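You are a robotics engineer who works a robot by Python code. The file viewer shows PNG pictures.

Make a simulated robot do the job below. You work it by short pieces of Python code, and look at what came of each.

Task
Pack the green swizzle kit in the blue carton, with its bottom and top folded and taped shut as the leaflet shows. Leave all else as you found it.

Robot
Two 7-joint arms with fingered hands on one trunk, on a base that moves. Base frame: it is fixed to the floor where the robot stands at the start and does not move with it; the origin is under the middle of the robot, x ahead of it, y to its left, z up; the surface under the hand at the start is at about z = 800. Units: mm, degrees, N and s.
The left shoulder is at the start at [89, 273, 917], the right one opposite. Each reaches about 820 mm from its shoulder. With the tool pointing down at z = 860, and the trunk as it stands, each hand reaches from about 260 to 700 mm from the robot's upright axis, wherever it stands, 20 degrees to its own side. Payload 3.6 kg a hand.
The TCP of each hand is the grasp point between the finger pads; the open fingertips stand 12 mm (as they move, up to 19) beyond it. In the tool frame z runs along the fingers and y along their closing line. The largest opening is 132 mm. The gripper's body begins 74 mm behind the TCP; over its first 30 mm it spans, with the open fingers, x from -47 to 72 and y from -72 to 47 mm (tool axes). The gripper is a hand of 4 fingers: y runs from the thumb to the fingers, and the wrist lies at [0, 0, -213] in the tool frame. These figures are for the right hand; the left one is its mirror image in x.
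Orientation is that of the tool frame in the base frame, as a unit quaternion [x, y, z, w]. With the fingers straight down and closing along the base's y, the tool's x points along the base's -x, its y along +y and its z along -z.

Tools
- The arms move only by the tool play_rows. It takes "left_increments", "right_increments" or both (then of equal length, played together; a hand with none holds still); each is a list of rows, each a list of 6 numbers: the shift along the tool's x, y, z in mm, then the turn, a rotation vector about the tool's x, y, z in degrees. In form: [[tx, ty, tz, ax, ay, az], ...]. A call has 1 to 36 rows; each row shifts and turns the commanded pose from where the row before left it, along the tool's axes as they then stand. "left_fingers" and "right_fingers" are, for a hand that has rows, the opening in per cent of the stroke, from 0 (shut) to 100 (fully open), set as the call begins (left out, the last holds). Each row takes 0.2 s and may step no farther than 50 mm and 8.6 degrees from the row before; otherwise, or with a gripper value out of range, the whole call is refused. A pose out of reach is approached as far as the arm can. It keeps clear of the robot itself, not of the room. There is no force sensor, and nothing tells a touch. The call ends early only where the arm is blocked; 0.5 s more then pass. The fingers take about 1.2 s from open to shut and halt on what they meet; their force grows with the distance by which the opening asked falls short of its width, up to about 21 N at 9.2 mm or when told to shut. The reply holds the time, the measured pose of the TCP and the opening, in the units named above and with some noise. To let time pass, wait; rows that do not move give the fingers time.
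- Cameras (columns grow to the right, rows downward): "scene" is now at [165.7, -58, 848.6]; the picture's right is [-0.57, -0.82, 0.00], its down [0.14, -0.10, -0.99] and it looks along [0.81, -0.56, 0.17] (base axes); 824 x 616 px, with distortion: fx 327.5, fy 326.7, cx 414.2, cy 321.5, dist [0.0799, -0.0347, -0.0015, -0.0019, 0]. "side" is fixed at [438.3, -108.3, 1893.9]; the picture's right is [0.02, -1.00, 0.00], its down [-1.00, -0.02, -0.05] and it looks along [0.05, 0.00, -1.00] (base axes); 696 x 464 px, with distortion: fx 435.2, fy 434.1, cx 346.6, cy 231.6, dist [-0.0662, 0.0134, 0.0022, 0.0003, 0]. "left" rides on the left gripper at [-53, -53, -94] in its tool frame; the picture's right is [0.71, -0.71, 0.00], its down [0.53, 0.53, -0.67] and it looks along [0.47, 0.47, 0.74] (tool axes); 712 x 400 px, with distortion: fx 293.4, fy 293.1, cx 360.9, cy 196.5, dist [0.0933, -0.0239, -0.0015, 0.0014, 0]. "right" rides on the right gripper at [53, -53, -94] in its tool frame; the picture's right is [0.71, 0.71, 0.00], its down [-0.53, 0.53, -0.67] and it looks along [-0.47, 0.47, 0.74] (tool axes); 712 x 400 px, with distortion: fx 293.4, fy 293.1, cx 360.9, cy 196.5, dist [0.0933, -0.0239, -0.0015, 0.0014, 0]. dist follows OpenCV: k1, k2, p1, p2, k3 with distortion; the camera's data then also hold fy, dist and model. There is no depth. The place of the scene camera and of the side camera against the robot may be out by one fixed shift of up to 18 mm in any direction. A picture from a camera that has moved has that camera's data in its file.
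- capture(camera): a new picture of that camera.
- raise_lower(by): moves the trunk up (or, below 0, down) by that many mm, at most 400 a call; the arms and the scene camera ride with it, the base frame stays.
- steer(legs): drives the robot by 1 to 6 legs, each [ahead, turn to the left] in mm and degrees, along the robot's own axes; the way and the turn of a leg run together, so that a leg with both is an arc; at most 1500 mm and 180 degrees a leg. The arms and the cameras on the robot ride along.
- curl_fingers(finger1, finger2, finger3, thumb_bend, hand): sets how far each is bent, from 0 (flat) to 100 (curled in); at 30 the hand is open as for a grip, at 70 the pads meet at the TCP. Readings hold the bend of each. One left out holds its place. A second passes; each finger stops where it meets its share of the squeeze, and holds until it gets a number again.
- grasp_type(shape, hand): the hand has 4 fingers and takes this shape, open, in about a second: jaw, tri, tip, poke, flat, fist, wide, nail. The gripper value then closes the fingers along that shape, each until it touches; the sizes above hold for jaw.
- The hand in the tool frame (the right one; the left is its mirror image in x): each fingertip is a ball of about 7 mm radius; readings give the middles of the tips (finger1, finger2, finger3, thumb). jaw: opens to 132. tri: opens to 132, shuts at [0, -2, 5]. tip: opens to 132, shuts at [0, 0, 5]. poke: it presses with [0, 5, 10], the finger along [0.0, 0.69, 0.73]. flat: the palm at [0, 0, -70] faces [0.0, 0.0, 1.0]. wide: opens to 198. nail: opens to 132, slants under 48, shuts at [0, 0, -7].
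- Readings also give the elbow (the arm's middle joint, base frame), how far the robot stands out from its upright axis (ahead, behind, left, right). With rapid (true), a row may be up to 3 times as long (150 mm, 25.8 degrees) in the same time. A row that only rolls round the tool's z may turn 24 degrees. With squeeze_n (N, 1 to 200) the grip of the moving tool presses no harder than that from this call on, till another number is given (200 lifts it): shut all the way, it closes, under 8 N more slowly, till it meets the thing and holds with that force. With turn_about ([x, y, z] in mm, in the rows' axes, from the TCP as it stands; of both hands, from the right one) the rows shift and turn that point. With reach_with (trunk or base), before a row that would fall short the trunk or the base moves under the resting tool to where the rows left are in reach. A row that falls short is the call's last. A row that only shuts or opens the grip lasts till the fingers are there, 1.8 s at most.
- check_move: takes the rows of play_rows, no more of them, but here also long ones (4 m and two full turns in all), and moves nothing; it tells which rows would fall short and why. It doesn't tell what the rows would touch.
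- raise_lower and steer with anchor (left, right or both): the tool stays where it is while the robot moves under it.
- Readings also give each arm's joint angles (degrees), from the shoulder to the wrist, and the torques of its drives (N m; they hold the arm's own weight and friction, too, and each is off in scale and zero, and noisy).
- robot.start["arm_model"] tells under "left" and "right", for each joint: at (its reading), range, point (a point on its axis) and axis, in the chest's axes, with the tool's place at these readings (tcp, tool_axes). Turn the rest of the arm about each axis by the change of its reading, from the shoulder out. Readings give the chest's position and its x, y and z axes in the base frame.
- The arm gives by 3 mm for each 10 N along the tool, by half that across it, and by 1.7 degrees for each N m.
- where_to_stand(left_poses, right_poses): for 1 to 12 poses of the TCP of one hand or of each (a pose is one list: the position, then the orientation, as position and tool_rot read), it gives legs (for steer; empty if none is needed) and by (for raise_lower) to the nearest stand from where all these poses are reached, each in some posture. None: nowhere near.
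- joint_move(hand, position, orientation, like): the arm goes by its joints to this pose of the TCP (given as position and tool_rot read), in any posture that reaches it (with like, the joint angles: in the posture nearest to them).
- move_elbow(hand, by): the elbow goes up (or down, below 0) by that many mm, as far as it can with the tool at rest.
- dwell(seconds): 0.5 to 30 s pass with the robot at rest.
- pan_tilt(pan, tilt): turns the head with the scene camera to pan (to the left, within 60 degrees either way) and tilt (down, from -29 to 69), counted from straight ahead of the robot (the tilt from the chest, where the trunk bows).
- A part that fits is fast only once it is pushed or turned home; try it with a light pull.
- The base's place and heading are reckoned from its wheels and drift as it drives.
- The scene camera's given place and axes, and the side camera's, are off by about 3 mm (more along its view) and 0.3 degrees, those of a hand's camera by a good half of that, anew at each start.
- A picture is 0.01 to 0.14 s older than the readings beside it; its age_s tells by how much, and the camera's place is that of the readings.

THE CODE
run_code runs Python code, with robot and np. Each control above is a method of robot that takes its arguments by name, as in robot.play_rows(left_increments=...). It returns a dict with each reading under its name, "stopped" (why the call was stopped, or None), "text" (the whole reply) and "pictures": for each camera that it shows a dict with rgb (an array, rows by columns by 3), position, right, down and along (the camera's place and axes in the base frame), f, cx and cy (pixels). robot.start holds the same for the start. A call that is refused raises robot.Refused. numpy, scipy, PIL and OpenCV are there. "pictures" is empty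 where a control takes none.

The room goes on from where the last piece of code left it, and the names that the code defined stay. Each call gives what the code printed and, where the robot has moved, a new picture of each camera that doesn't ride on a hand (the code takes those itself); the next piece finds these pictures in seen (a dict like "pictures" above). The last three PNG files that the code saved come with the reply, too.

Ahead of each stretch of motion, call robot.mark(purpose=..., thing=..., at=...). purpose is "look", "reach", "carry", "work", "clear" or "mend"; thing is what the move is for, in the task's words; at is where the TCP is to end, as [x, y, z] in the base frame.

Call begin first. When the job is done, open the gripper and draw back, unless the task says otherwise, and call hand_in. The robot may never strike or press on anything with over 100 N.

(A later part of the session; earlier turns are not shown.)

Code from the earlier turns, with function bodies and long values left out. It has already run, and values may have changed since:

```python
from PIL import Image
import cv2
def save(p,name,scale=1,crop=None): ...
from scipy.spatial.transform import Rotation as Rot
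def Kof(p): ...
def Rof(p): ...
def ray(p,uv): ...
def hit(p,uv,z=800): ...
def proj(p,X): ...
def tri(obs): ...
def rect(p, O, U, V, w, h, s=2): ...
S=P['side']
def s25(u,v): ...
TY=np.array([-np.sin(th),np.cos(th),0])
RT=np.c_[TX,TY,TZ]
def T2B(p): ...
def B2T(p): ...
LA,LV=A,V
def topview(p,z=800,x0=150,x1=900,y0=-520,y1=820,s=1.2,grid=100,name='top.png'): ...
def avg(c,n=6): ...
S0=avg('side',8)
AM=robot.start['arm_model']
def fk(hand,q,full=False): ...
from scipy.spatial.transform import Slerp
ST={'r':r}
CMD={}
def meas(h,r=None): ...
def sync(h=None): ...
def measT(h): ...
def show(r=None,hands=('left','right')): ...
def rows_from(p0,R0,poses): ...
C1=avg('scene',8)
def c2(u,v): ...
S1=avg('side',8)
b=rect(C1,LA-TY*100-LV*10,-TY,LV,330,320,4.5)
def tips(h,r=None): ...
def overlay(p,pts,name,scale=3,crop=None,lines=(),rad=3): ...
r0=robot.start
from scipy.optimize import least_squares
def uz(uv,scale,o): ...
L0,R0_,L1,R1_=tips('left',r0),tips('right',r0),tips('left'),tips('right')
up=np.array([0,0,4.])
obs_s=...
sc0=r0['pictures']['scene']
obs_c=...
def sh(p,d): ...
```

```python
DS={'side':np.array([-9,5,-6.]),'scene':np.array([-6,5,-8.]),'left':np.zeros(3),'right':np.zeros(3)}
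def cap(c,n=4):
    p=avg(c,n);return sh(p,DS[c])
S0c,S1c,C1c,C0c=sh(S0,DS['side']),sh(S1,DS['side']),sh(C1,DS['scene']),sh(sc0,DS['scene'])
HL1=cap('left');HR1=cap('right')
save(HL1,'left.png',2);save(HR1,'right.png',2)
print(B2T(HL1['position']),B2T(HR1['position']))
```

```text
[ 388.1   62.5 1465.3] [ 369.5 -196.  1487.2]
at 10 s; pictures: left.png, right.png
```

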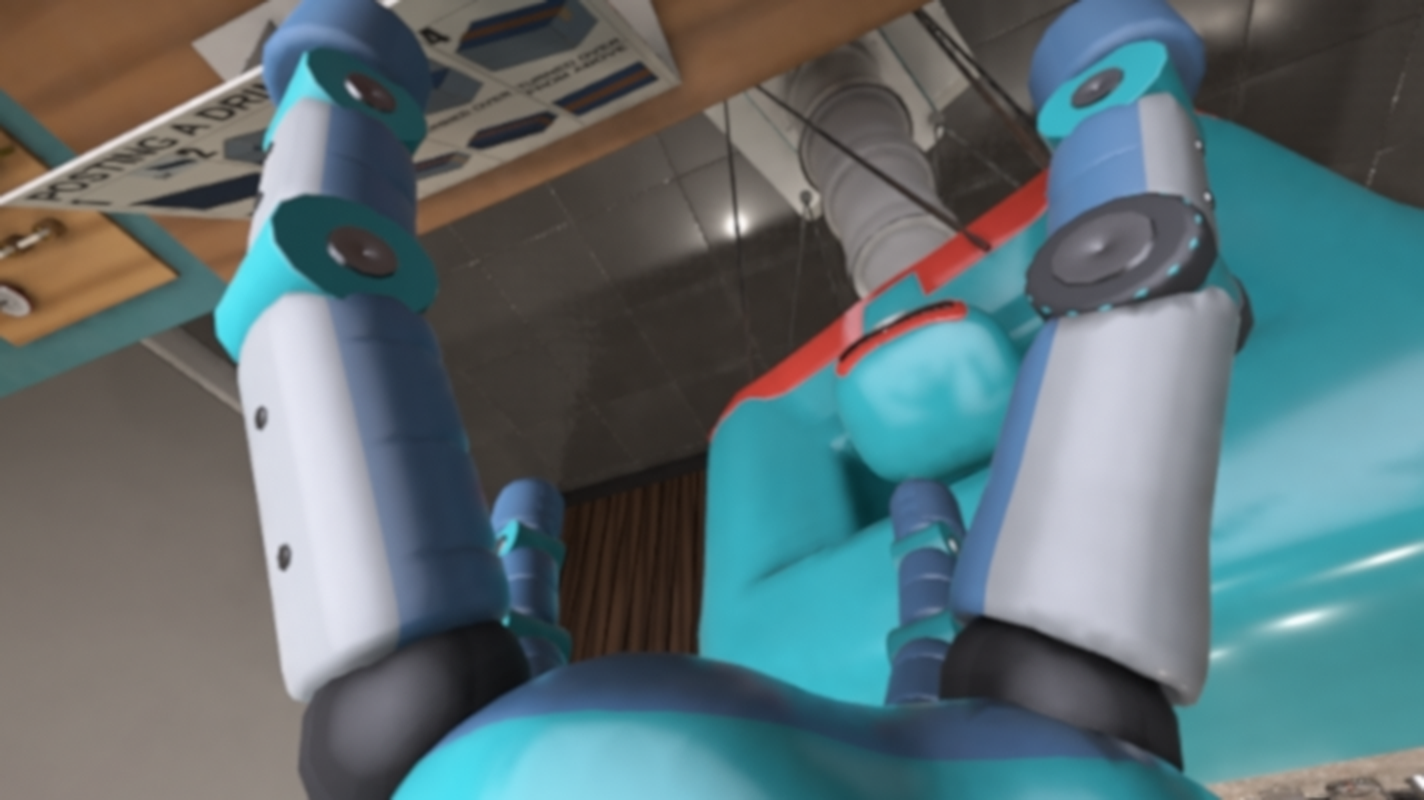

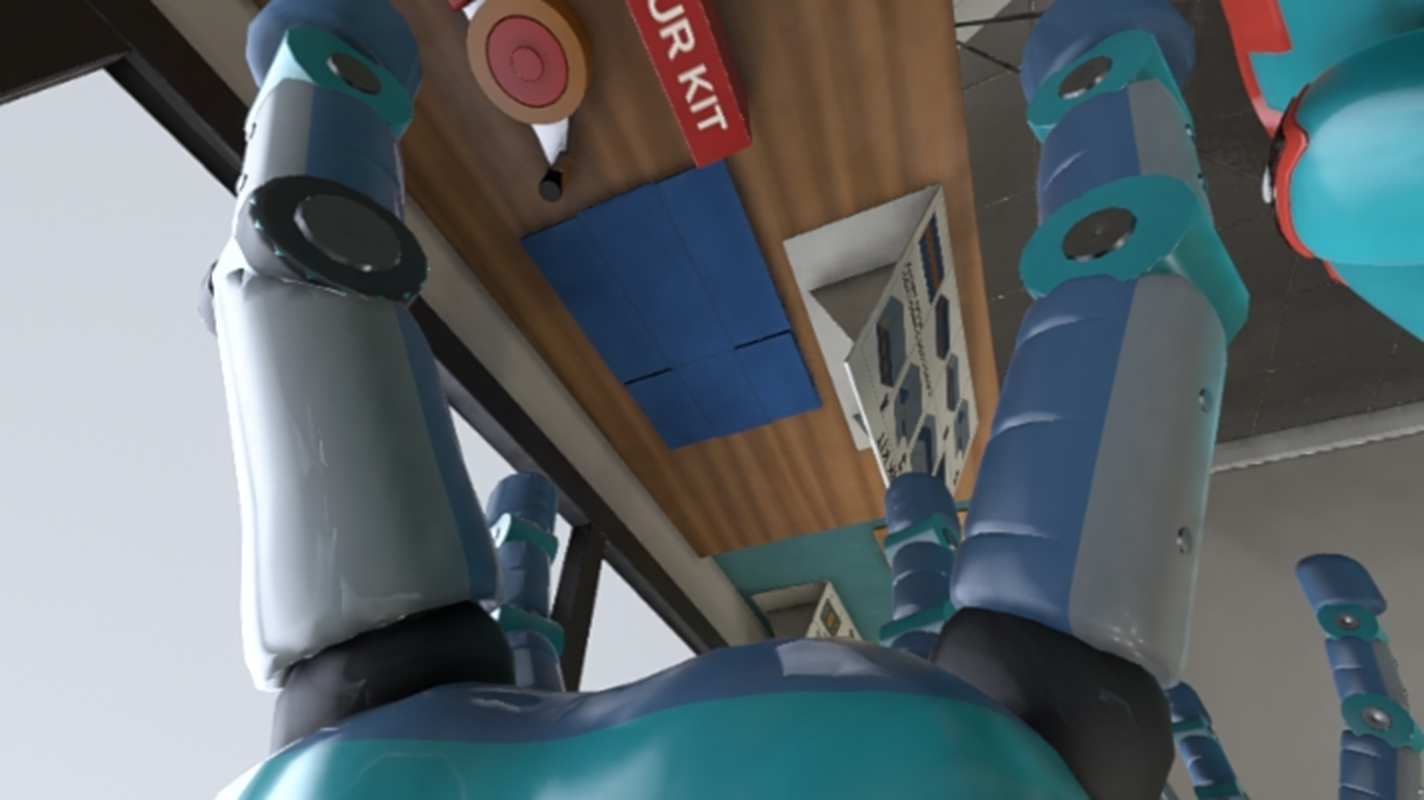

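```python
def a6(u,v): return uz((u,v),6,(230,260))
X,e=tri([(HL1,c2(988,246)),(S1c,a6(603,1022))]);print('rod top',X,e)
def plane(p,a,b):
    n=np.cross(ray(p,a)[0],ray(p,b)[0]);n/=np.linalg.norm(n);return n,n@p['position']
n1,d1=plane(HL1,c2(988,246),c2(760,88));n2,d2=plane(S1c,a6(603,1022),a6(502,742))
for z in (1000,800,600,300): print(z,np.linalg.solve(np.array([n1,n2,[0,0,1]]),[d1,d2,z]))
for z in (1000,1050,1100): print('rim',z,hit(S1c,a6(700,970),z),hit(HL1,c2(950,240),z),hit(HL1,c2(735,397),z),hit(S1c,a6(880,975),z))
# column silhouettes
for uv in [(843,270),(806,150),(935,190),(915,100)]:
    d=ray(HL1,c2(*uv))[0];o=HL1['position'];t=-(o[:2]-[1.6,-1.2])@d[:2]/(d[:2]@d[:2]);X=o+t*d;print('col',X,np.linalg.norm(X[:2]-[1.6,-1.2]))
for n,a_,b_,c_ in [('c near right',(916,621),(958,700),None),('c far right',(1022,374),(977,497),(521,240)),('c far left',(641,217),None,(672,449)),('c near left',(533,453),None,(821,405)),('slot far',(788,279),(722,474),(626,383)),('slot near',(682,514),None,(790,332)),('slot near in',(713,438),None,(735,348)),('slot far in',(755,350),(692,514),(671,371)),
    ('foot FR',(784,600),(758,714),(783,241)),('leaf top R',None,(668,303),(845,362)),('roller',(1041,470),(1042,513),(549,188)),('hub',(1125,563),(1206,556),(527,63)),('red top FL',(962,630),(1057,555),(699,168)),('red top NL',(941,686),(1061,617),(751,146)),('table FL',(398,27),None,(700,557))]:
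    o=[]
    if a_:o.append((S0c,s25(*a_)))
    if b_:o.append((C1c,c2(*b_)))
    if c_:o.append((HR1,c2(*c_)))
    X,e=tri(o);print(n,B2T(X),np.round(e,1))
```

```text
rod top [ 112.   -80.1 1092.6] [0.5266753137696725, 0.5266753137696589]
1000 [ 128.6  -57.2 1000. ]
800 [149.8 -12.4 800. ]
600 [171.   32.5 600. ]
300 [202.9  99.8 300. ]
rim 1000 [  93.3 -110.2 1000. ] [  72.8  -57.5 1000. ] [  72.8  196.8 1000. ] [  92.9 -170.7 1000. ]
rim 1050 [ 112.2 -109.8 1050. ] [ 106.   -61.1 1050. ] [ 106.1  165.8 1050. ] [ 111.9 -166.9 1050. ]
rim 1100 [ 131.2 -109.4 1100. ] [ 139.3  -64.8 1100. ] [ 139.3  134.8 1100. ] [ 130.8 -163.1 1100. ]
col [ 27.5  59.6 849.2] 66.07333432372654
col [ 29.4  62.5 466.1] 69.4873125011526
col [ -3.  -62.2 781.6] 61.16613094588505
col [   3.9 -100.2  556.5] 99.01908283856143
c near right [470.9  33.4 812.6] [1. 1.]
c far right [738.8  35.9 815.3] [2.  2.3 3.2]
c far left [735.8 457.7 805.4] [1.5 1.5]
c near left [470.1 454.  805.7] [0.1 0.1]
slot far [733.1 291.4 813.7] [2.7 2.1 2.4]
slot near [471.5 286.8 822.1] [2.4 2.4]
slot near in [555.1 292.7 809.9] [1.7 1.7]
slot far in [654.8 292.6 814.6] [2.7 2.5 1.6]
foot FR [436.6 162.5 804.3] [1.8 1.9 0.2]
leaf top R [ 396.4  163.8 1065.5] [1.3 1.3]
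roller [650.5 -16.4 855.2] [1.  3.9 3.1]
hub [ 599.2 -124.8  863.1] [0.6 3.  3.4]
red top FL [475.4  -3.5 931. ] [0.8 1.1 1.4]
red top NL [423.   -4.7 930.7] [2.  1.5 0.9]
table FL [829.5 792.  795.7] [0.2 0.2]
at 10 s; pictures: none, as the robot has not moved
```

```python
def hitT(p,uv,axis,val):
    d=B2T(ray(p,uv));o=B2T(p['position']);t=(val-o[axis])/d[:,axis];r=o+d*t[:,None];return r[0] if len(r)==1 else r
for uv in [(1255,213),(1250,246),(1000,219),(1000,266),(600,238),(600,298),(280,247),(280,316),(10,253),(10,271),(10,309),(10,327)]:
    print(uv,hitT(C0c,uz(uv,4,(0,360)),0,471))
print('red bottom',hitT(C0c,uz((1447,300),4,(0,360)),0,423), hitT(C0c,(366,267),0,423),hitT(C0c,(595,281),0,423),hitT(C0c,(610,427),0,423))
print('green',tri([(C0c,(682,445)),(C1c,c2(1431,985))]),tri([(C0c,(787,466)),(C1c,c2(1474,1107))]),tri([(C0c,(655,248)),(S1c,a6(1272,487))]))
for o in ([(C0c,(682,445)),(C1c,c2(1431,985)),(S1c,a6(1208,427))],[(C0c,(787,466)),(C1c,c2(1474,1107))],[(C0c,(655,248)),(S1c,a6(1272,487))],[(C0c,(743,220)),(S0c,s25(1078,911))]):
    X,e=tri(o);print(B2T(X),np.round(e,1))
save(HR1,'a.png',7,(215,0,330,115))
save(C1,'b.png',7,(500,235,750,310))
```

```text
(1255, 213) [471.   35.3 812.2]
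(1250, 246) [471.   35.9 805.5]
(1000, 219) [471.   84.3 812.7]
(1000, 266) [471.   83.4 803.5]
(600, 238) [471.  152.3 811.6]
(600, 298) [471.  150.9 800.7]
(280, 247) [471.  201.6 811.5]
(280, 316) [471.  199.8 799.5]
(10, 253) [471.  242.1 811. ]
(10, 271) [471.  241.6 807.9]
(10, 309) [471.  240.7 801.5]
(10, 327) [471.  240.2 798.4]
red bottom [423.   -2.7 800.4] [423.   -2.6 929.2] [ 423.  -212.6  930.3] [ 423.  -212.6  801. ]
green (array([ 245.1, -313.3,  801.4]), [0.6391405225131532, 0.6391405225131492]) (array([ 198.5, -291.6,  801.2]), [0.1112691003808693, 0.11126910038096594]) (array([ 246.3, -315.1,  930.6]), [0.31082097069030434, 0.31082097069029924])
[ 348.2 -197.3  800.4] [1.1 1.3 1. ]
[ 295.3 -193.   801.2] [0.1 0.1]
[ 348.5 -196.2  930.6] [0.3 0.3]
[ 294.2 -195.2  925.5] [3. 3.]
at 10 s; pictures: a.png, b.png
```

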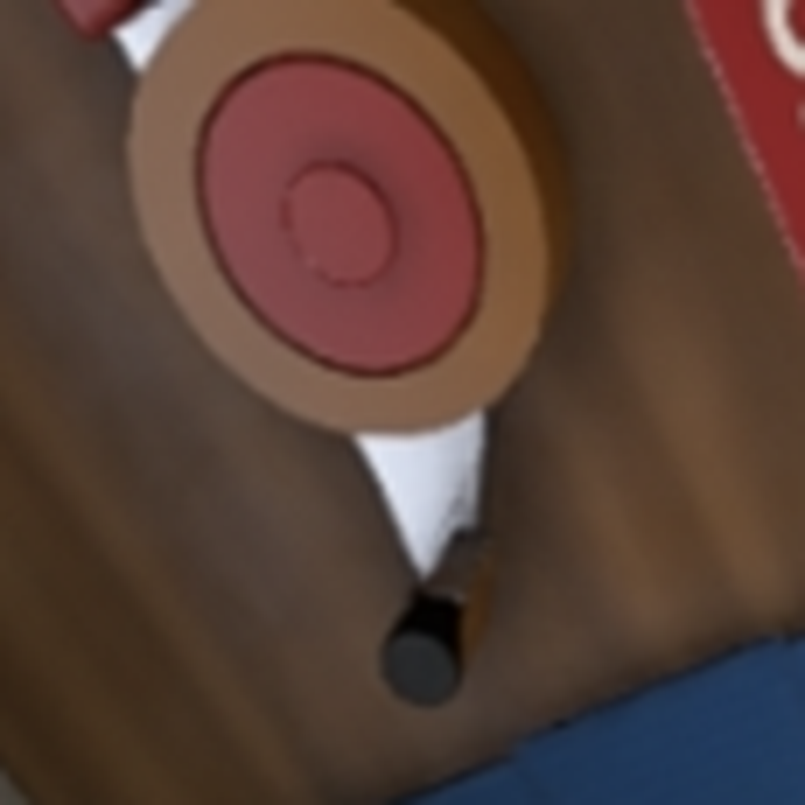

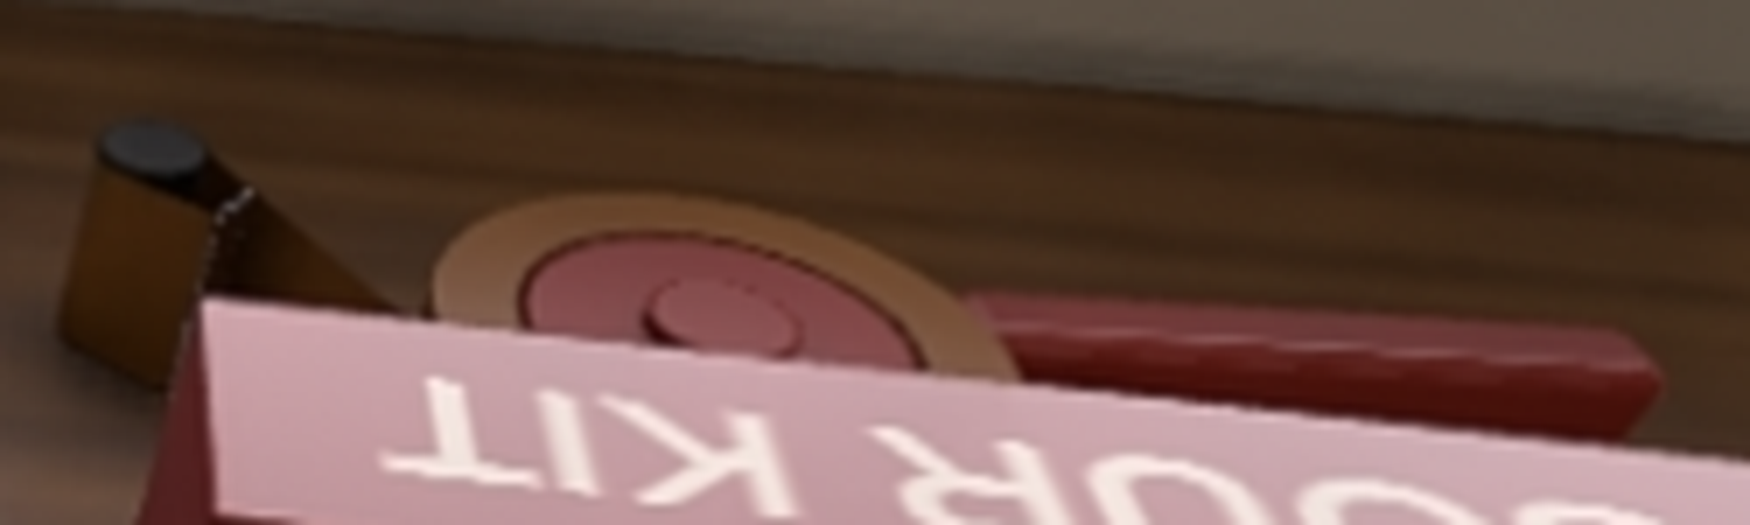

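```python
def unit(v): v=np.array(v,float);return v/np.linalg.norm(v)
def ori(z,y=None,x=None):
    # tool axes in table frame -> matrix (table frame)
    z=unit(z)
    if y is not None:
        y=np.array(y,float);y=unit(y-z*(y@z));x=np.cross(y,z)
    else:
        x=np.array(x,float);x=unit(x-z*(x@z));y=np.cross(z,x)
    return np.c_[x,y,z]
def Rz(a): return Rot.from_euler('z',a,degrees=True).as_matrix()
def Ry(a): return Rot.from_euler('y',a,degrees=True).as_matrix()
def Rx(a): return Rot.from_euler('x',a,degrees=True).as_matrix()
def chestT(r=None):
    r=r or ST['r'];return B2T(r['chest position']),RT.T@np.array(r['chest axes']).T
def ik(h,pT,MT,chest,q0,iters=150,qpref=None):
    c,Cm=chest;p=Cm.T@(np.array(pT,float)-c);M=Cm.T@MT
    rg=np.array(AM[h]['range']);q=np.clip(np.array(q0,float),rg[:,0],rg[:,1])
    for it in range(iters):
        t,R,pts,axs=fk(h,q,True)
        e=np.r_[p-t,200*Rot.from_matrix(M@R.T).as_rotvec()]
        if np.linalg.norm(e)<.2: break
        J=np.r_[np.cross(axs,t-pts).T,200*axs.T]
        W=np.ones(7)
        for k in range(2):
            Jw=J*W;dq=np.degrees(Jw.T@np.linalg.solve(Jw@Jw.T+100*np.eye(6),e))*W
            W[((q<=rg[:,0]+1e-6)&(dq<0))|((q>=rg[:,1]-1e-6)&(dq>0))]=0
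        m=np.abs(dq).max()
        if m>12: dq*=12/m
        q=np.clip(q+dq,rg[:,0],rg[:,1])
    t,R,pts,axs=fk(h,q,True)
    return q,np.linalg.norm(e),pts@Cm.T+c
def leafdist(P):
    P=np.atleast_2d(P);a=np.array([250,0,802.]);b=np.array([397,0,1068.]);d=unit(b-a)
    s=np.clip((P-a)@d,0,np.linalg.norm(b-a));Q=a+s[:,None]*d;Q[:,1]=np.clip(P[:,1],162,583)
    return np.linalg.norm(P-Q,axis=1)
def armclear(pts,tcp=None):
    L=[np.linspace(pts[1],pts[3],12),np.linspace(pts[3],pts[5],16)]
    if tcp is not None: L.append(np.linspace(pts[5],pts[5]+(np.array(tcp)-pts[5])*.65,6))
    return leafdist(np.concatenate(L)).min()
rng=np.random.default_rng(0)
def scan(h,pT,MT,chest,n=14):
    rg=np.array(AM[h]['range']);out=[]
    for i in range(n):
        q0=np.array(ST['r'][h+'_joint angles'])+rng.normal(0,[35,30,50,15,50,30,40])
        q,e,pts=ik(h,pT,MT,chest,q0,60)
        if e<1: out.append((armclear(pts,pT),q,pts))
    return sorted(out,key=lambda t:-t[0])
for Yb,hd in [(0,0),(50,0),(100,0),(50,-10),(100,-10)]:
    ch=(np.array([45,Yb,1273.]),Rz(hd))
    print('--',Yb,hd)
    for n,h,p,M in [('L0','left',[575,465,812],ori([.25,-.1,-1],y=[0,1,0])),('L1','left',[575,300,812],ori([.25,-.9,-1],y=[0,1,0])),('R0','right',[575,28,812],ori([.5,.3,-1],y=[0,1,0])),('R1','right',[575,28,975],ori([.5,.3,-1],y=[0,1,0])),('gun','right',[645,-225,830],ori([.4,0,-1],y=[1,1,0]))]:
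        o=scan(h,p,M,ch,8)
        print(n,len(o),*( [round(o[0][0]),o[0][1],o[0][2][3],'min',round(o[-1][0])] if o else []))
```

```text
-- 0 0
L0 8 51 [  63.8   55.2 -110.5   56.6  -56.6   29.8  -91.9] [ 313.   479.3 1215.9] min 1
L1 8 34 [  64.    41.5 -123.4   44.9 -164.   -46.1   35.8] [ 339.6  423.  1179.5] min 1
R0 7 219 [ 63.6   8.5 -90.6  57.1  46.7 -40.7 -11. ] [ 354.1 -247.  1133.4] min 219
R1 7 208 [  96.3   19.5 -109.    82.4   68.9  -38.5    6.4] [ 395.7 -254.3 1315.6] min 208
gun 8 424 [  77.1   28.8 -117.7   58.8   83.6  -31.2   13.4] [ 383.4 -338.2 1221.8] min 380
-- 50 0
L0 8 59 [  68.5   52.9 -115.9   64.   -64.8   25.8  -76.9] [ 327.8  515.1 1228.6] min 4
L1 8 56 [  73.6   32.5 -147.    51.4 -132.   -44.2   23.3] [ 369.   424.7 1203.4] min 0
R0 7 219 [  75.2   14.5 -113.4   66.2   51.1  -28.8    8.4] [ 380.5 -215.5 1190.4] min 219
R1 8 208 [ 113.4   14.9 -136.8   89.1   65.4  -14.2   31.3] [ 375.9 -162.4 1391.4] min 208
gun 7 424 [  71.5   36.3 -108.1   60.2   78.8  -33.7    6.1] [ 368.3 -332.  1210.1] min 424
-- 100 0
L0 8 70 [  74.8   47.6 -125.2   68.8  -67.6   20.9  -64.1] [ 350.1  536.2 1243.6] min 8
L1 7 50 [  69.9   35.4 -126.2   55.6 -157.6  -32.7   36.1] [ 362.1  486.2 1194.1] min 3
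R0 6 219 [  79.2   19.6 -122.4   72.5   44.3  -22.9   20.6] [ 387.9 -188.8 1216.4] min 219
R1 7 208 [  99.6   33.  -118.9   95.2   62.1  -29.6   11.8] [ 388.7 -222.2 1350.9] min 208
gun 8 424 [ 58.5  42.1 -82.7  59.4  68.  -42.9  -7.3] [ 334.7 -324.7 1170.4] min 420
-- 50 -10
L0 8 79 [  67.7   67.  -122.9   77.4  -70.5   16.3  -67. ] [ 366.9  521.8 1258.1] min 7
L1 8 81 [  71.3   49.4 -141.1   67.8 -129.5  -37.1   11.6] [ 409.4  447.9 1227.6] min 1
R0 8 219 [ 67.1   1.8 -95.6  47.5  61.  -33.6 -26.4] [ 310.8 -207.9 1142.4] min 219
R1 8 208 [ 82.1  16.7 -87.7  75.9  64.1 -50.1 -17.4] [ 342.3 -266.1 1241.8] min 208
gun 6 415 [ 64.1  15.8 -78.2  32.8  71.  -45.5 -21.9] [ 310.6 -284.7 1150.2] min 410
-- 100 -10
L0 8 92 [  77.3   59.  -136.8   81.8  -79.8    9.8  -45.9] [ 398.6  529.7 1274.8] min 3
L1 8 70 [  64.3   52.6 -119.2   71.7 -156.4  -24.1   28.4] [ 395.8  515.9 1209.1] min 7
R0 6 219 [  73.7    8.9 -110.1   56.1   66.6  -25.1  -17.5] [ 326.6 -191.1 1176.1] min 216
R1 7 208 [ 112.8   10.2 -136.8   81.1   96.3   -8.9   -5.7] [ 335.8 -143.9 1379.1] min 208
gun 7 403 [ 59.   18.  -59.7  31.   60.3 -49.  -32.5] [ 299.1 -253.  1136.3] min 394
at 10 s; pictures: none, as the robot has not moved
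```

```python
def cmdT(h): return B2T(CMD[h][0]),RT.T@CMD[h][1].as_matrix()
def rang(A,B): return np.degrees(Rot.from_matrix(A.T@B).magnitude())
def path(start,wps,step=30,rstep=6,n=None,ease=True,blend=40):
    # smooth path through waypoints (corners rounded), table frame; returns poses per row
    W=[(np.array(start[0],float),start[1])]+[(np.array(p,float),M) for p,M in wps]
    for i in range(1,len(W)):
        if W[i][1] is None: W[i]=(W[i][0],W[i-1][1])
    L=[max(np.linalg.norm(b[0]-a[0]),rang(a[1],b[1])*step/rstep,1e-3) for a,b in zip(W[:-1],W[1:])]
    s=np.r_[0,np.cumsum(L)];sl=Slerp(s,Rot.from_matrix([w[1] for w in W]));Pp=np.array([w[0] for w in W])
    N=n or max(1,int(np.ceil(s[-1]/step+(1.5 if ease else 0))))
    v=np.ones(N)
    if ease and N>=4: v[0]=v[-1]=.4;v[1]=v[-2]=.85
    u=np.cumsum(v)/v.sum()*s[-1];out=[]
    for x in u:
        w=min(blend,x,s[-1]-x) if len(W)>2 else 0
        xs=np.clip(x+np.linspace(-w,w,9),0,s[-1])
        out.append((np.array([np.interp(xs,s,Pp[:,k]).mean() for k in range(3)]),sl(xs).mean().as_matrix()))
    return out
def go(h,*wps,**k): return path(cmdT(h),wps,**k)
def toB(poses): return [(T2B(p),Rot.from_matrix(RT@M)) for p,M in poses]
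def pad(a,n): return a+[a[-1]]*(n-len(a))
def chk(left=None,right=None):
    kw={}
    n=max(len(left or []),len(right or []))
    for h,ps in (('left',left),('right',right)):
        if ps:
            ps=pad(ps,n)
            if n>36: ps=[ps[i] for i in np.linspace(0,n-1,36).round().astype(int)]
            kw[h+'_increments']=rows_from(*CMD[h],toB(ps))
    t=robot.check_move(**kw);print('CHECK',t['text']);return t
def play(left=None,right=None,lf=None,rf=None,quiet=False,**extra):
    n=max(len(left or []),len(right or []));PB={h:toB(pad(ps,n)) for h,ps in (('left',left),('right',right)) if ps}
    for i in range(0,n,36):
        kw=dict(extra)
        for h,ps in PB.items():
            kw[h+'_increments']=rows_from(*CMD[h],ps[i:i+36])
            f=lf if h=='left' else rf
            if f is not None and i==0: kw[h+'_fingers']=f
        r=robot.play_rows(**kw);ST['r']=r
        for h,ps in PB.items(): CMD[h]=ps[i:i+36][-1]
        if r['stopped'] or any(np.linalg.norm(meas(h)[0]-CMD[h][0])>12 for h in PB):
            print('!!',r['text']);break
    if not quiet: show(hands=list(PB))
    return r
def mark(purpose,thing,pT): robot.mark(purpose=purpose,thing=thing,at=[float(round(v)) for v in T2B(pT)])
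def do(name,**k):
    r=getattr(robot,name)(**k);ST['r']=r;return r
sync()
MK=ori([0,0,-1],y=[-1,1,0])
pa=go('right',([449.5,-108,1000],MK),([449.5,-108,900],MK),([449.5,-108,915],MK),([449.5,-330,915],MK))
chk(right=pa)
for Yb,hd in [(150,0),(200,0),(200,-10),(150,-10)]:
    ch=(np.array([42,Yb,1273.]),Rz(hd));print('--',Yb,hd)
    for n,h,p,M in [('L0','left',[580,465,812],ori([.1,-.1,-1],y=[0,1,0])),('L1','left',[580,300,812],ori([.1,-.7,-1],y=[0,1,0])),('R0','right',[575,28,812],ori([.5,.3,-1],y=[0,1,0])),('gun','right',[645,-225,830],ori([.4,0,-1],y=[1,1,0])),('gunv','right',[645,-225,830],ori([.15,-.2,-1],y=[1,1,0])),('in','right',[585,110,883],ori([1,.15,0],y=[0,0,1])),('t0','right',[545,-20,1046],ori([0,1,0],y=[1,0,1])),('t1','right',[60,-20,930],ori([0,1,0],y=[-1,0,1]))]:
        o=scan(h,p,M,ch,6)
        print(n,len(o),*( [round(o[0][0]),o[0][1],o[0][2][3],'min',round(o[-1][0])] if o else []))
```

```text
CHECK every row is in reach
right fingertips at the last pose, as now bent (base frame): [[220.0, -502.0, 910.0], [260.0, -408.0, 910.0], [354.0, -447.0, 909.0], [315.0, -542.0, 909.0]]
-- 150 0
L0 6 80 [  71.5   41.1 -113.4   59.3  -66.9   38.   -66.5] [ 357.   557.1 1217.5] min 18
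L1 6 19 [ 54.7  30.8 -77.2  49.7 -63.9  44.8 -85.7] [ 334.   525.1 1130. ] min 3
R0 6 219 [  75.2   28.5 -117.4   76.3   42.4  -23.    13.2] [ 377.5 -189.6 1211.1] min 219
gun 6 417 [ 56.7  44.8 -80.6  55.1  74.2 -40.9 -17.8] [ 322.3 -289.8 1170.2] min 397
gunv 6 371 [ 63.3  30.5 -85.   32.3  79.7 -57.6 -24.5] [ 357.1 -211.7 1167. ] min 337
in 3 109 [  55.     9.8 -109.5   64.1  -36.4  -78.4  133.8] [ 322.3 -119.9 1087.5] min 101
t0 6 297 [ 39.8  43.6 -44.3  65.8 154.2 -69.7 -56.8] [ 274.3 -308.1 1115.6] min 297
t1 6 343 [ -47.6   43.5  -21.5  116.6  122.3  -70.1 -172. ] [-145.7 -316.2 1116.1] min 343
-- 200 0
L0 6 64 [ 64.7  38.7 -95.2  60.8 -87.7  47.4 -55.4] [ 350.1  601.5 1186.5] min 7
L1 6 76 [  79.9   14.7 -147.    47.4 -144.   -34.4   53.8] [ 382.6  472.7 1206.6] min 5
R0 3 219 [  76.8   33.5 -123.    78.9   35.5  -17.6   20.6] [ 375.1 -164.3 1226.9] min 219
gun 6 403 [ 55.8  46.9 -80.6  49.2  83.3 -38.8 -29.9] [ 316.1 -250.  1171.8] min 387
gunv 6 339 [ 62.4  31.1 -84.9  23.8  85.3 -55.6 -35.1] [ 354.4 -165.8 1163.6] min 331
in 5 109 [ 15.3   7.7 -43.5  70.5 -93.1 -36.2 113.8] [166.9 -99.5 978.8] min 93
t0 6 297 [  83.    42.8 -146.8   60.6 -119.7  -91.7 -101.1] [ 363.9 -210.  1270.7] min 297
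t1 6 343 [ -49.     8.2   14.8  112.4  103.8 -114.4 -157.2] [-169.3 -107.4 1054.5] min 343
-- 200 -10
L0 6 121 [  81.1   46.  -135.4   76.5  -60.3   20.9  -52.7] [ 426.   562.1 1268.3] min 0
L1 6 112 [  81.8   29.  -146.5   67.  -127.8  -26.    34.3] [ 437.3  479.1 1240.3] min 2
R0 3 219 [ 40.4  15.7 -47.   63.3  40.2 -52.1 -62.1] [ 231.8 -157.7 1056.3] min 217
gun 0
gunv 0
in 4 109 [ 41.1   8.7 -82.9  58.4 -65.4 -54.8 126.6] [ 225.3 -113.5 1040.3] min 108
t0 6 297 [ 57.1  31.3 -61.   36.5 164.  -86.7 -64.3] [ 275.  -221.7 1149.4] min 297
t1 6 343 [ -39.1   12.9    9.4  111.5  103.7 -114.8 -150.1] [-182.3 -105.9 1024.7] min 343
-- 150 -10
L0 6 110 [  74.    54.9 -124.6   75.3  -67.5   26.4  -57.6] [ 403.9  562.1 1255.1] min 16
L1 6 104 [  75.2   40.8 -132.7   68.2 -156.6  -23.8   47.7] [ 425.7  495.4 1230. ] min 6
R0 6 219 [  77.8   13.6 -120.    60.3   70.4  -17.1  -14.1] [ 330.2 -163.5 1200.5] min 217
gun 6 370 [ 66.5  18.2 -96.7  17.7 108.  -39.6 -47.4] [ 308.6 -196.1 1157.6] min 359
gunv 0
in 6 109 [  64.4   -6.8 -129.5   49.4  -21.3  -72.8  146.8] [ 284.8  -74.1 1112.3] min 104
t0 6 297 [ 56.4  30.1 -61.7  44.6 163.7 -77.8 -63.2] [ 274.6 -266.6 1143.5] min 297
t1 6 343 [ -27.8   56.3  -39.1  116.4  131.2  -61.7 -172. ] [-136.7 -352.3 1105.9] min 343
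at 10 s; pictures: scene, side
```

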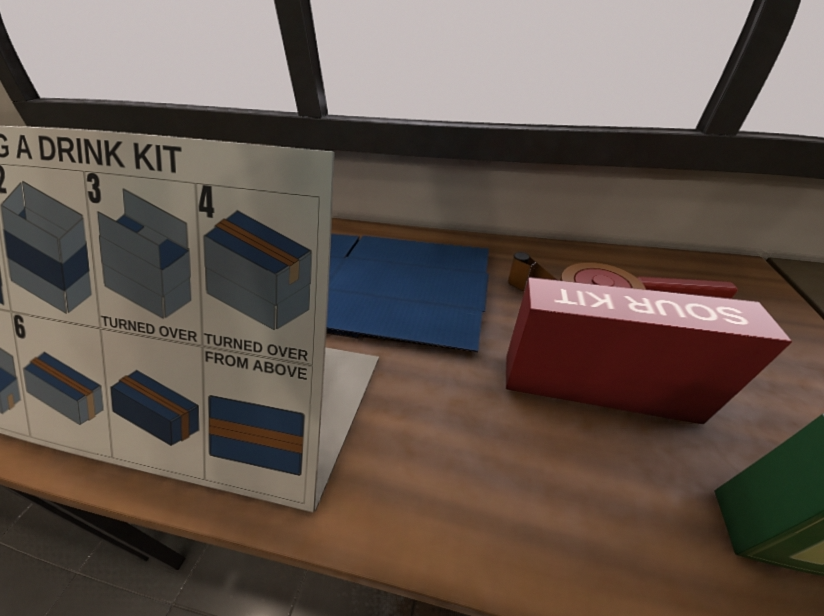

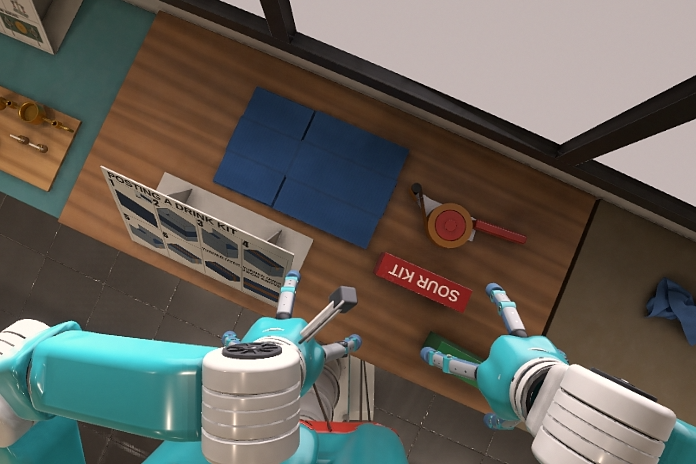

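```python
mark("reach","red sour kit (in the way)",[449.5,-108,900])
play(right=go('right',([449.5,-108,975],MK),step=42))
HR2=cap('right');C2=cap('scene')
def box(c,size,yaw=0):
    l,w,h=size;R=Rz(yaw);q=[np.array(c)+R@np.array([sx*l/2,sy*w/2,0]) for sx,sy in [(1,1),(1,-1),(-1,-1),(-1,1),(1,1)]]
    q=np.array(q);t=q+[0,0,h];return [T2B(q),T2B(t)]+[T2B([a,b]) for a,b in zip(q[:4],t[:4])]
RED0=[449.5,-108,800]
overlay(HR2,tips('right'),'a.png',2,lines=box(RED0,(53,210,130)))
overlay(C2,tips('right'),'b.png',4,(460,120,824,440),lines=box(RED0,(53,210,130)))
```

```text
t 13.8 stopped None []
right T [ 448.3 -105.   976.1] x [-0.71, -0.71, -0.0] y [-0.71, 0.71, 0.0] z [-0.0, 0.0, -1.0] w 132.1 jaw [30.0, 30.0, 30.0, 30.0]
   err [-1.2  3.   1.1] [0.2 0.1 0.1]   q [73.2, 68.0, -88.3, 120.7, 81.2, -69.4, -43.4] elbT [ 429.5 -377.1 1294.3] tq [11.24, 5.45, 5.22, 0.98, 0.04, -0.04, -0.02]
chestT [   1.6   -0.1 1274.3] [0.004, 0.002, 1.0] base [1.6, -1.2, -0.0] out [451.0, 254.0, 342.0, 582.0] trunk [-550.0, 126.0]
at 14 s; pictures: scene, side, a.png, b.png
```

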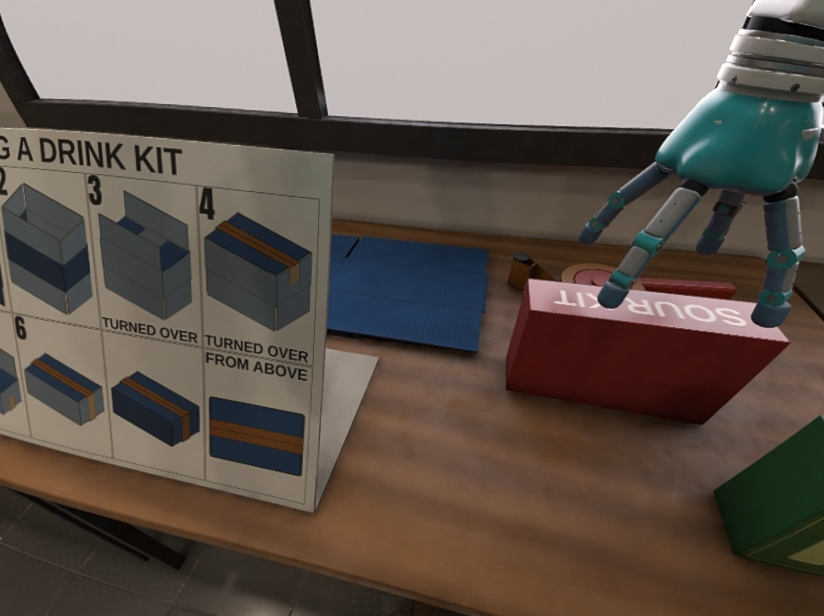

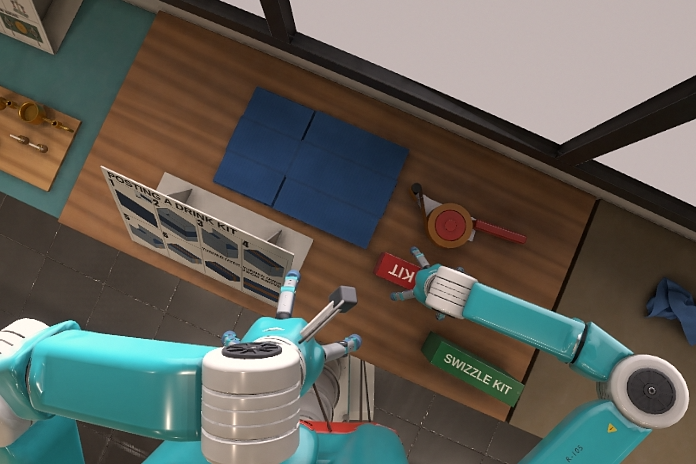

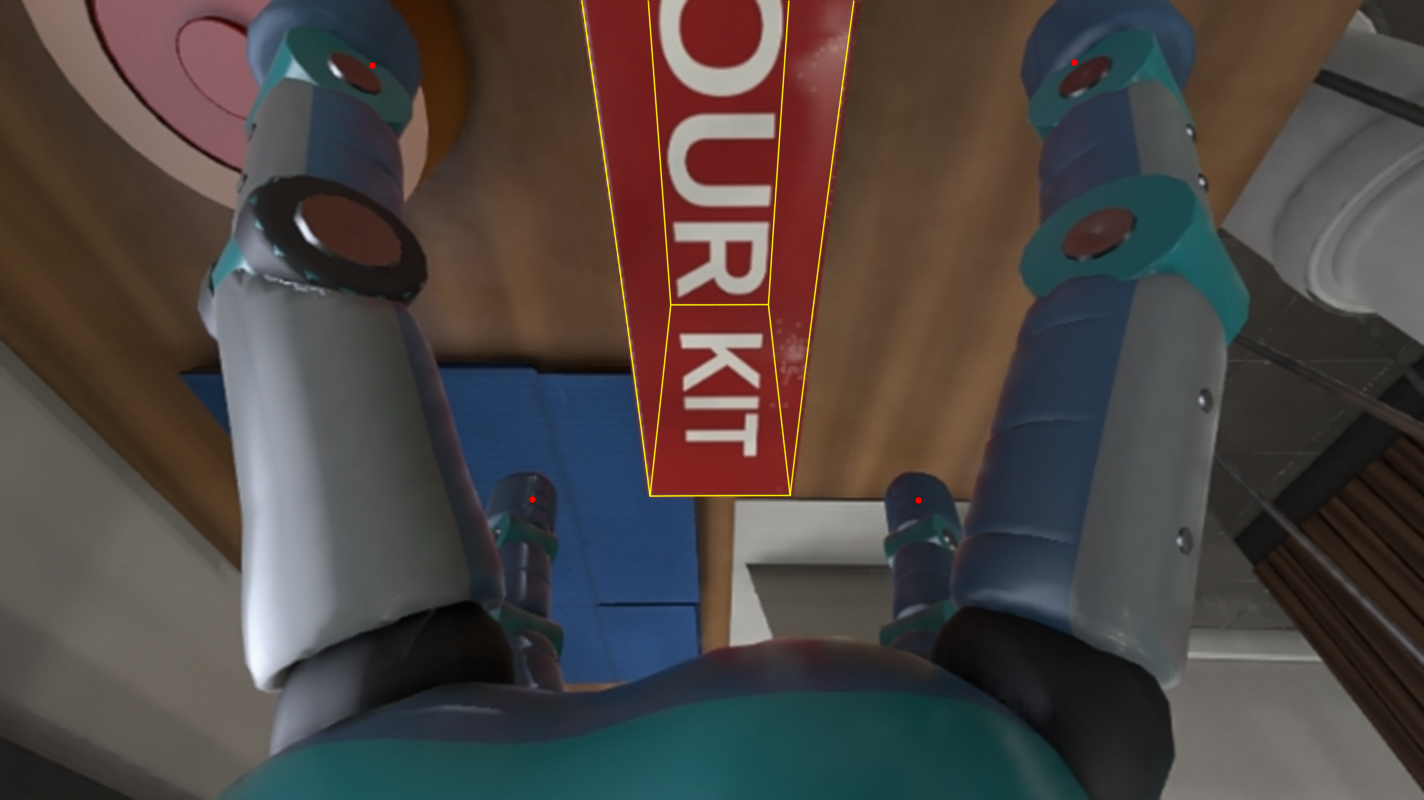

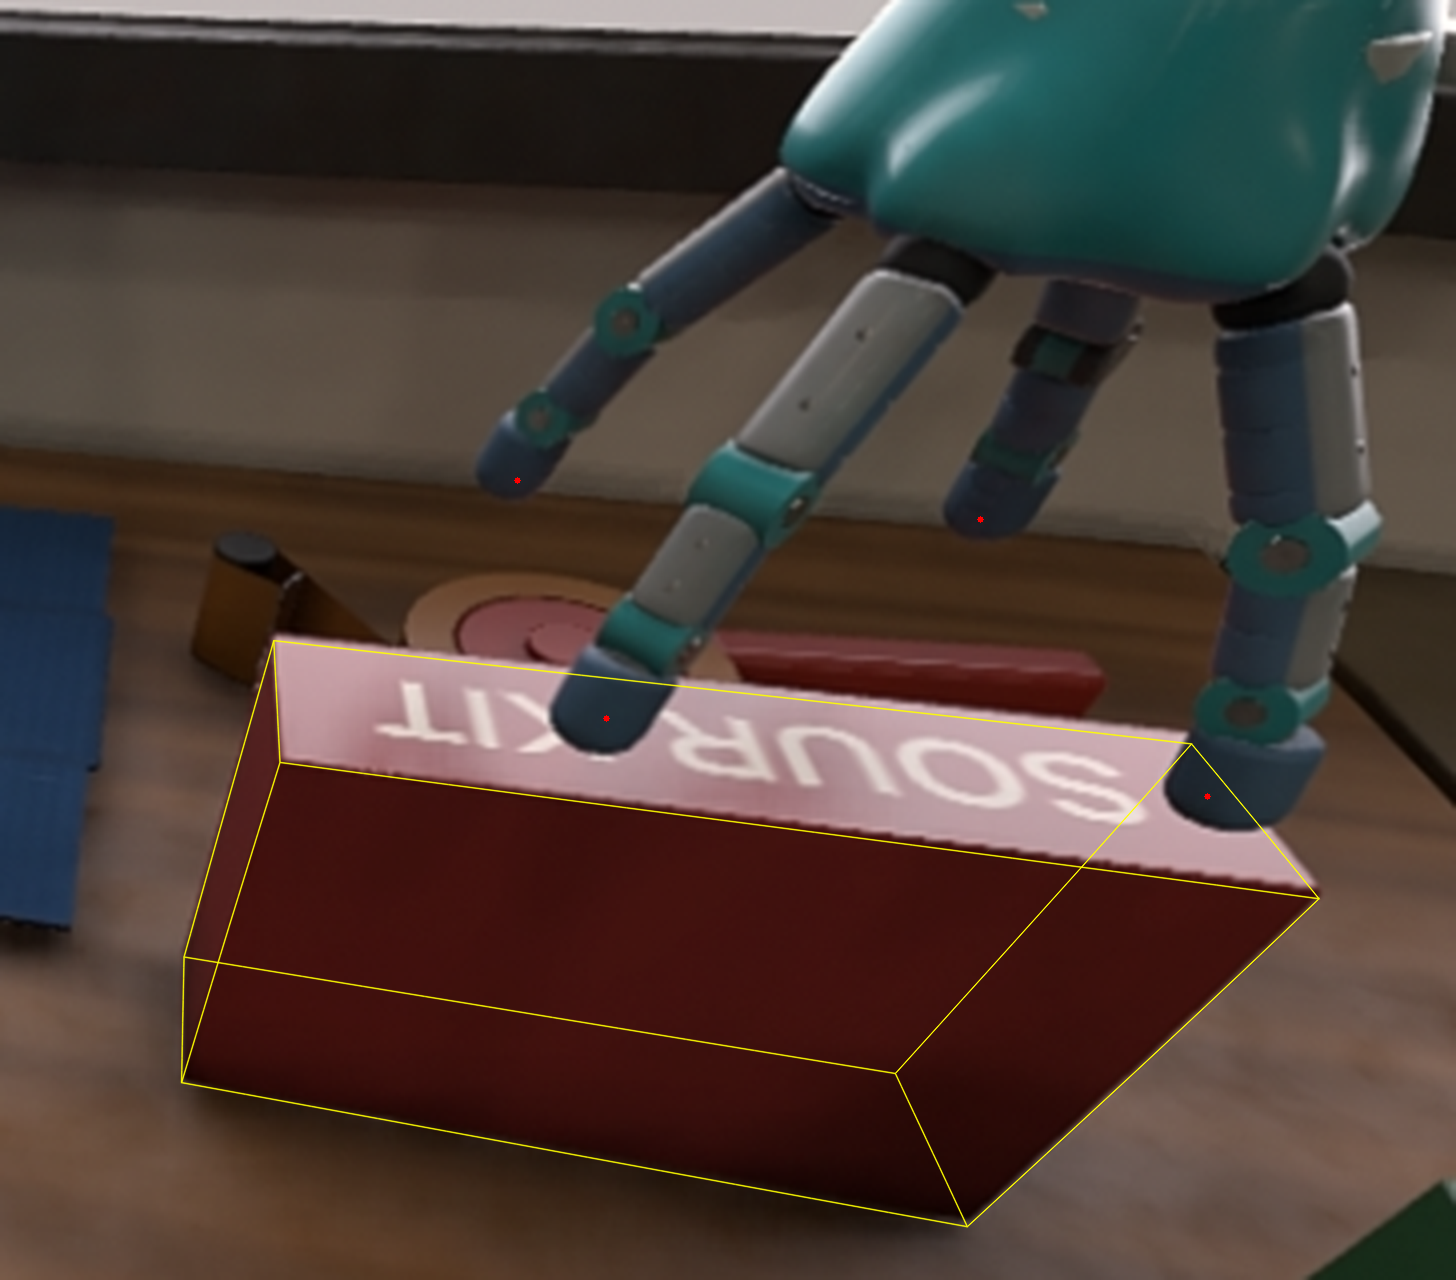

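```python
play(right=go('right',([449.5,-108,900],MK),step=22),quiet=True)
play(right=[cmdT('right')],rf=0)
print(ST['r']['right_fingertips'])
mark("carry","red sour kit (set aside)",[449.5,-330,900])
play(right=go('right',([449.5,-108,918],MK),step=8,ease=False))
print(ST['r']['right_fingertips'])
C3=cap('scene');overlay(C3,tips('right'),'b.png',4,(460,120,824,440),lines=box([449.5,-108,818],(53,210,130)))
```

```text
t 18.4 stopped None []
right T [ 447.  -105.2  901.7] x [-0.71, -0.71, -0.0] y [-0.71, 0.71, 0.0] z [-0.0, 0.0, -1.0] w 74.4 jaw [48.0, 48.0, 47.0, 47.0]
   err [-2.5  2.8  1.7] [0.2 0.1 0.1]   q [66.9, 62.3, -93.0, 114.3, 72.7, -63.1, -42.4] elbT [ 430.  -359.1 1251.1] tq [11.59, 5.21, 5.11, 1.43, -0.18, -0.03, 0.01]
chestT [   1.6    0.7 1274. ] [0.005, 0.002, 1.0] base [1.6, -1.2, -0.0] out [440.0, 255.0, 342.0, 572.0] trunk [-550.0, 126.0]
[[42.7, 0.0, 5.1], [-0.6, 43.5, 5.4], [-45.3, -0.1, 5.0], [0.1, -45.2, 5.1]]
t 19.4 stopped None []
right T [ 448.5 -106.   918.6] x [-0.71, -0.71, 0.0] y [-0.71, 0.71, 0.01] z [-0.01, 0.0, -1.0] w 74.4 jaw [48.0, 48.0, 47.0, 47.0]
   err [-1.   2.   0.6] [0.2 0.3 0.1]   q [68.5, 63.9, -91.9, 116.3, 74.7, -64.6, -42.6] elbT [ 430.8 -365.4 1265.1] tq [13.45, 5.53, 6.66, 1.43, 0.01, -0.02, -0.06]
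chestT [   2.     0.5 1274. ] [0.005, 0.002, 1.0] base [1.6, -1.2, -0.0] out [440.0, 255.0, 342.0, 576.0] trunk [-550.0, 126.0]
[[42.7, 0.0, 5.1], [-0.6, 43.5, 5.4], [-45.3, -0.1, 5.0], [0.1, -45.2, 5.1]]
at 19 s; pictures: scene, side, b.png
```

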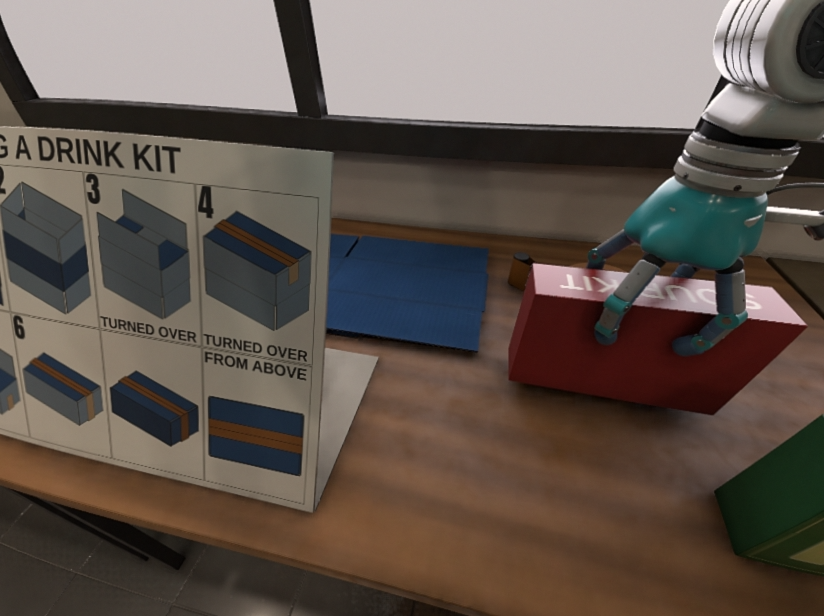

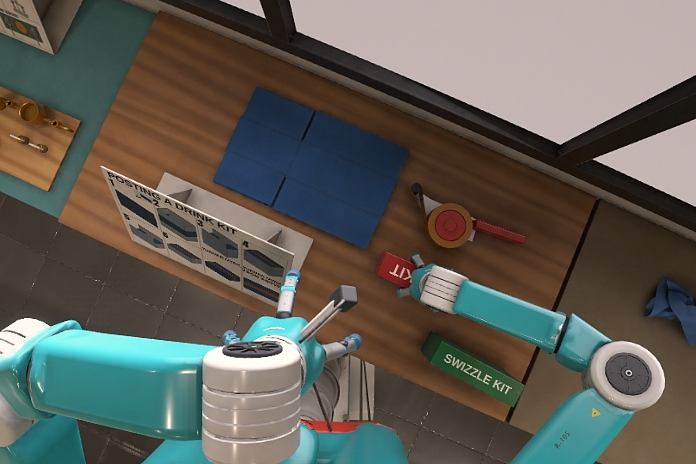

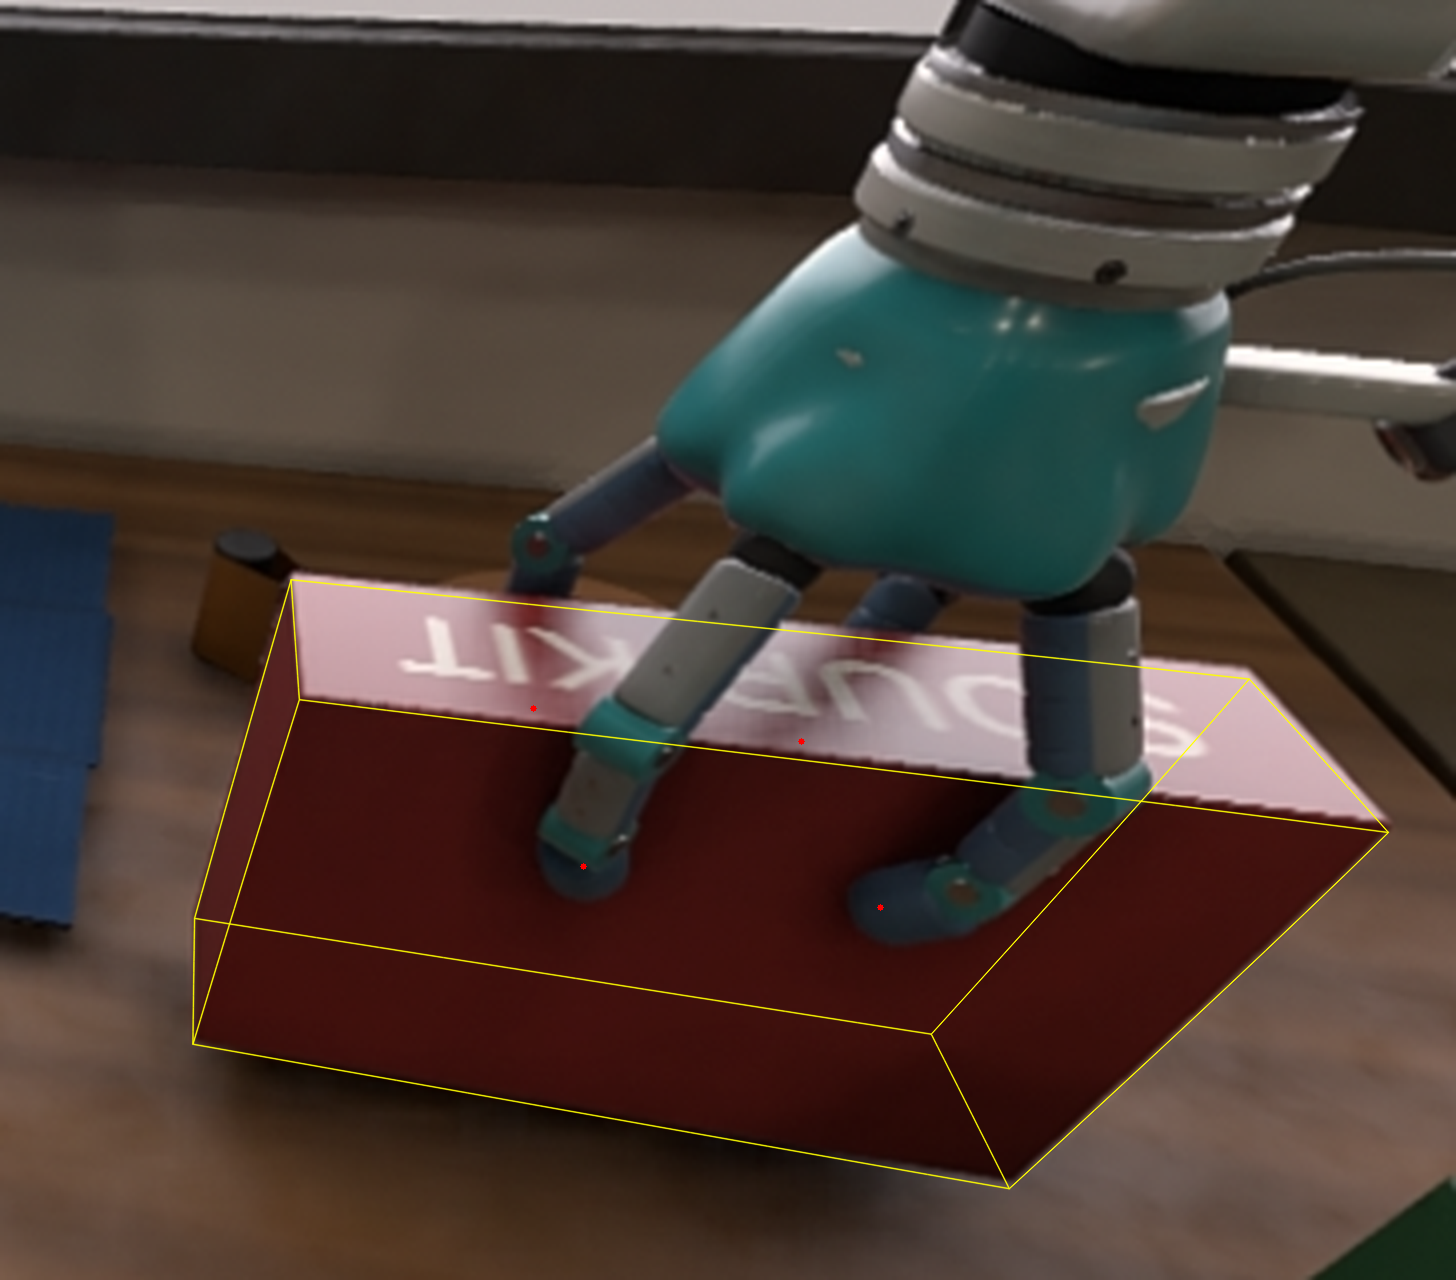

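```python
play(right=go('right',([449.5,-330,918],MK),step=32)+path(([449.5,-330,918],MK),[([449.5,-330,900],MK)],step=6,ease=False))
mark("clear","red sour kit",[470,-300,985])
play(right=[cmdT('right')],rf=95,quiet=True)
play(right=go('right',([449.5,-330,975],MK),step=28))
C4=cap('scene');HR4=cap('right');S4=cap('side')
RED1=[449.5,-330,800]
overlay(HR4,[],'a.png',2,lines=box(RED1,(53,210,130)))
topview(S4,z=930,y0=-520,y1=300,s=1.5)
```

```text
t 22.2 stopped None []
right T [ 447.9 -328.6  900.3] x [-0.71, -0.71, -0.0] y [-0.71, 0.71, 0.0] z [-0.0, 0.0, -1.0] w 74.8 jaw [48.0, 48.0, 47.0, 47.0]
   err [-1.6  1.4  0.3] [0.2 0.1 0.1]   q [54.7, 95.5, -96.3, 118.3, 76.8, -46.7, -73.2] elbT [ 325.4 -499.  1319. ] tq [7.18, 8.33, 5.22, 1.41, 0.06, 0.05, 0.0]
chestT [   2.     0.6 1272.9] [0.005, 0.002, 1.0] base [1.6, -1.2, -0.0] out [410.0, 256.0, 342.0, 655.0] trunk [-550.0, 126.0]
t 25.2 stopped None []
right T [ 447.4 -327.3  974.6] x [-0.71, -0.71, -0.0] y [-0.71, 0.71, 0.0] z [-0.0, 0.0, -1.0] w 125.5 jaw [32.0, 32.0, 32.0, 32.0]
   err [-2.1  2.7 -0.4] [0.2 0.1 0.1]   q [60.4, 104.7, -91.0, 124.8, 86.0, -55.4, -78.6] elbT [ 294.7 -509.2 1359.1] tq [5.65, 7.49, 4.59, 0.44, 0.03, -0.04, -0.08]
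chestT [   1.8    1.  1272.8] [0.004, 0.002, 1.0] base [1.6, -1.2, -0.0] out [410.0, 256.0, 342.0, 655.0] trunk [-550.0, 126.0]
at 25 s; pictures: scene, side, a.png, top.png
```

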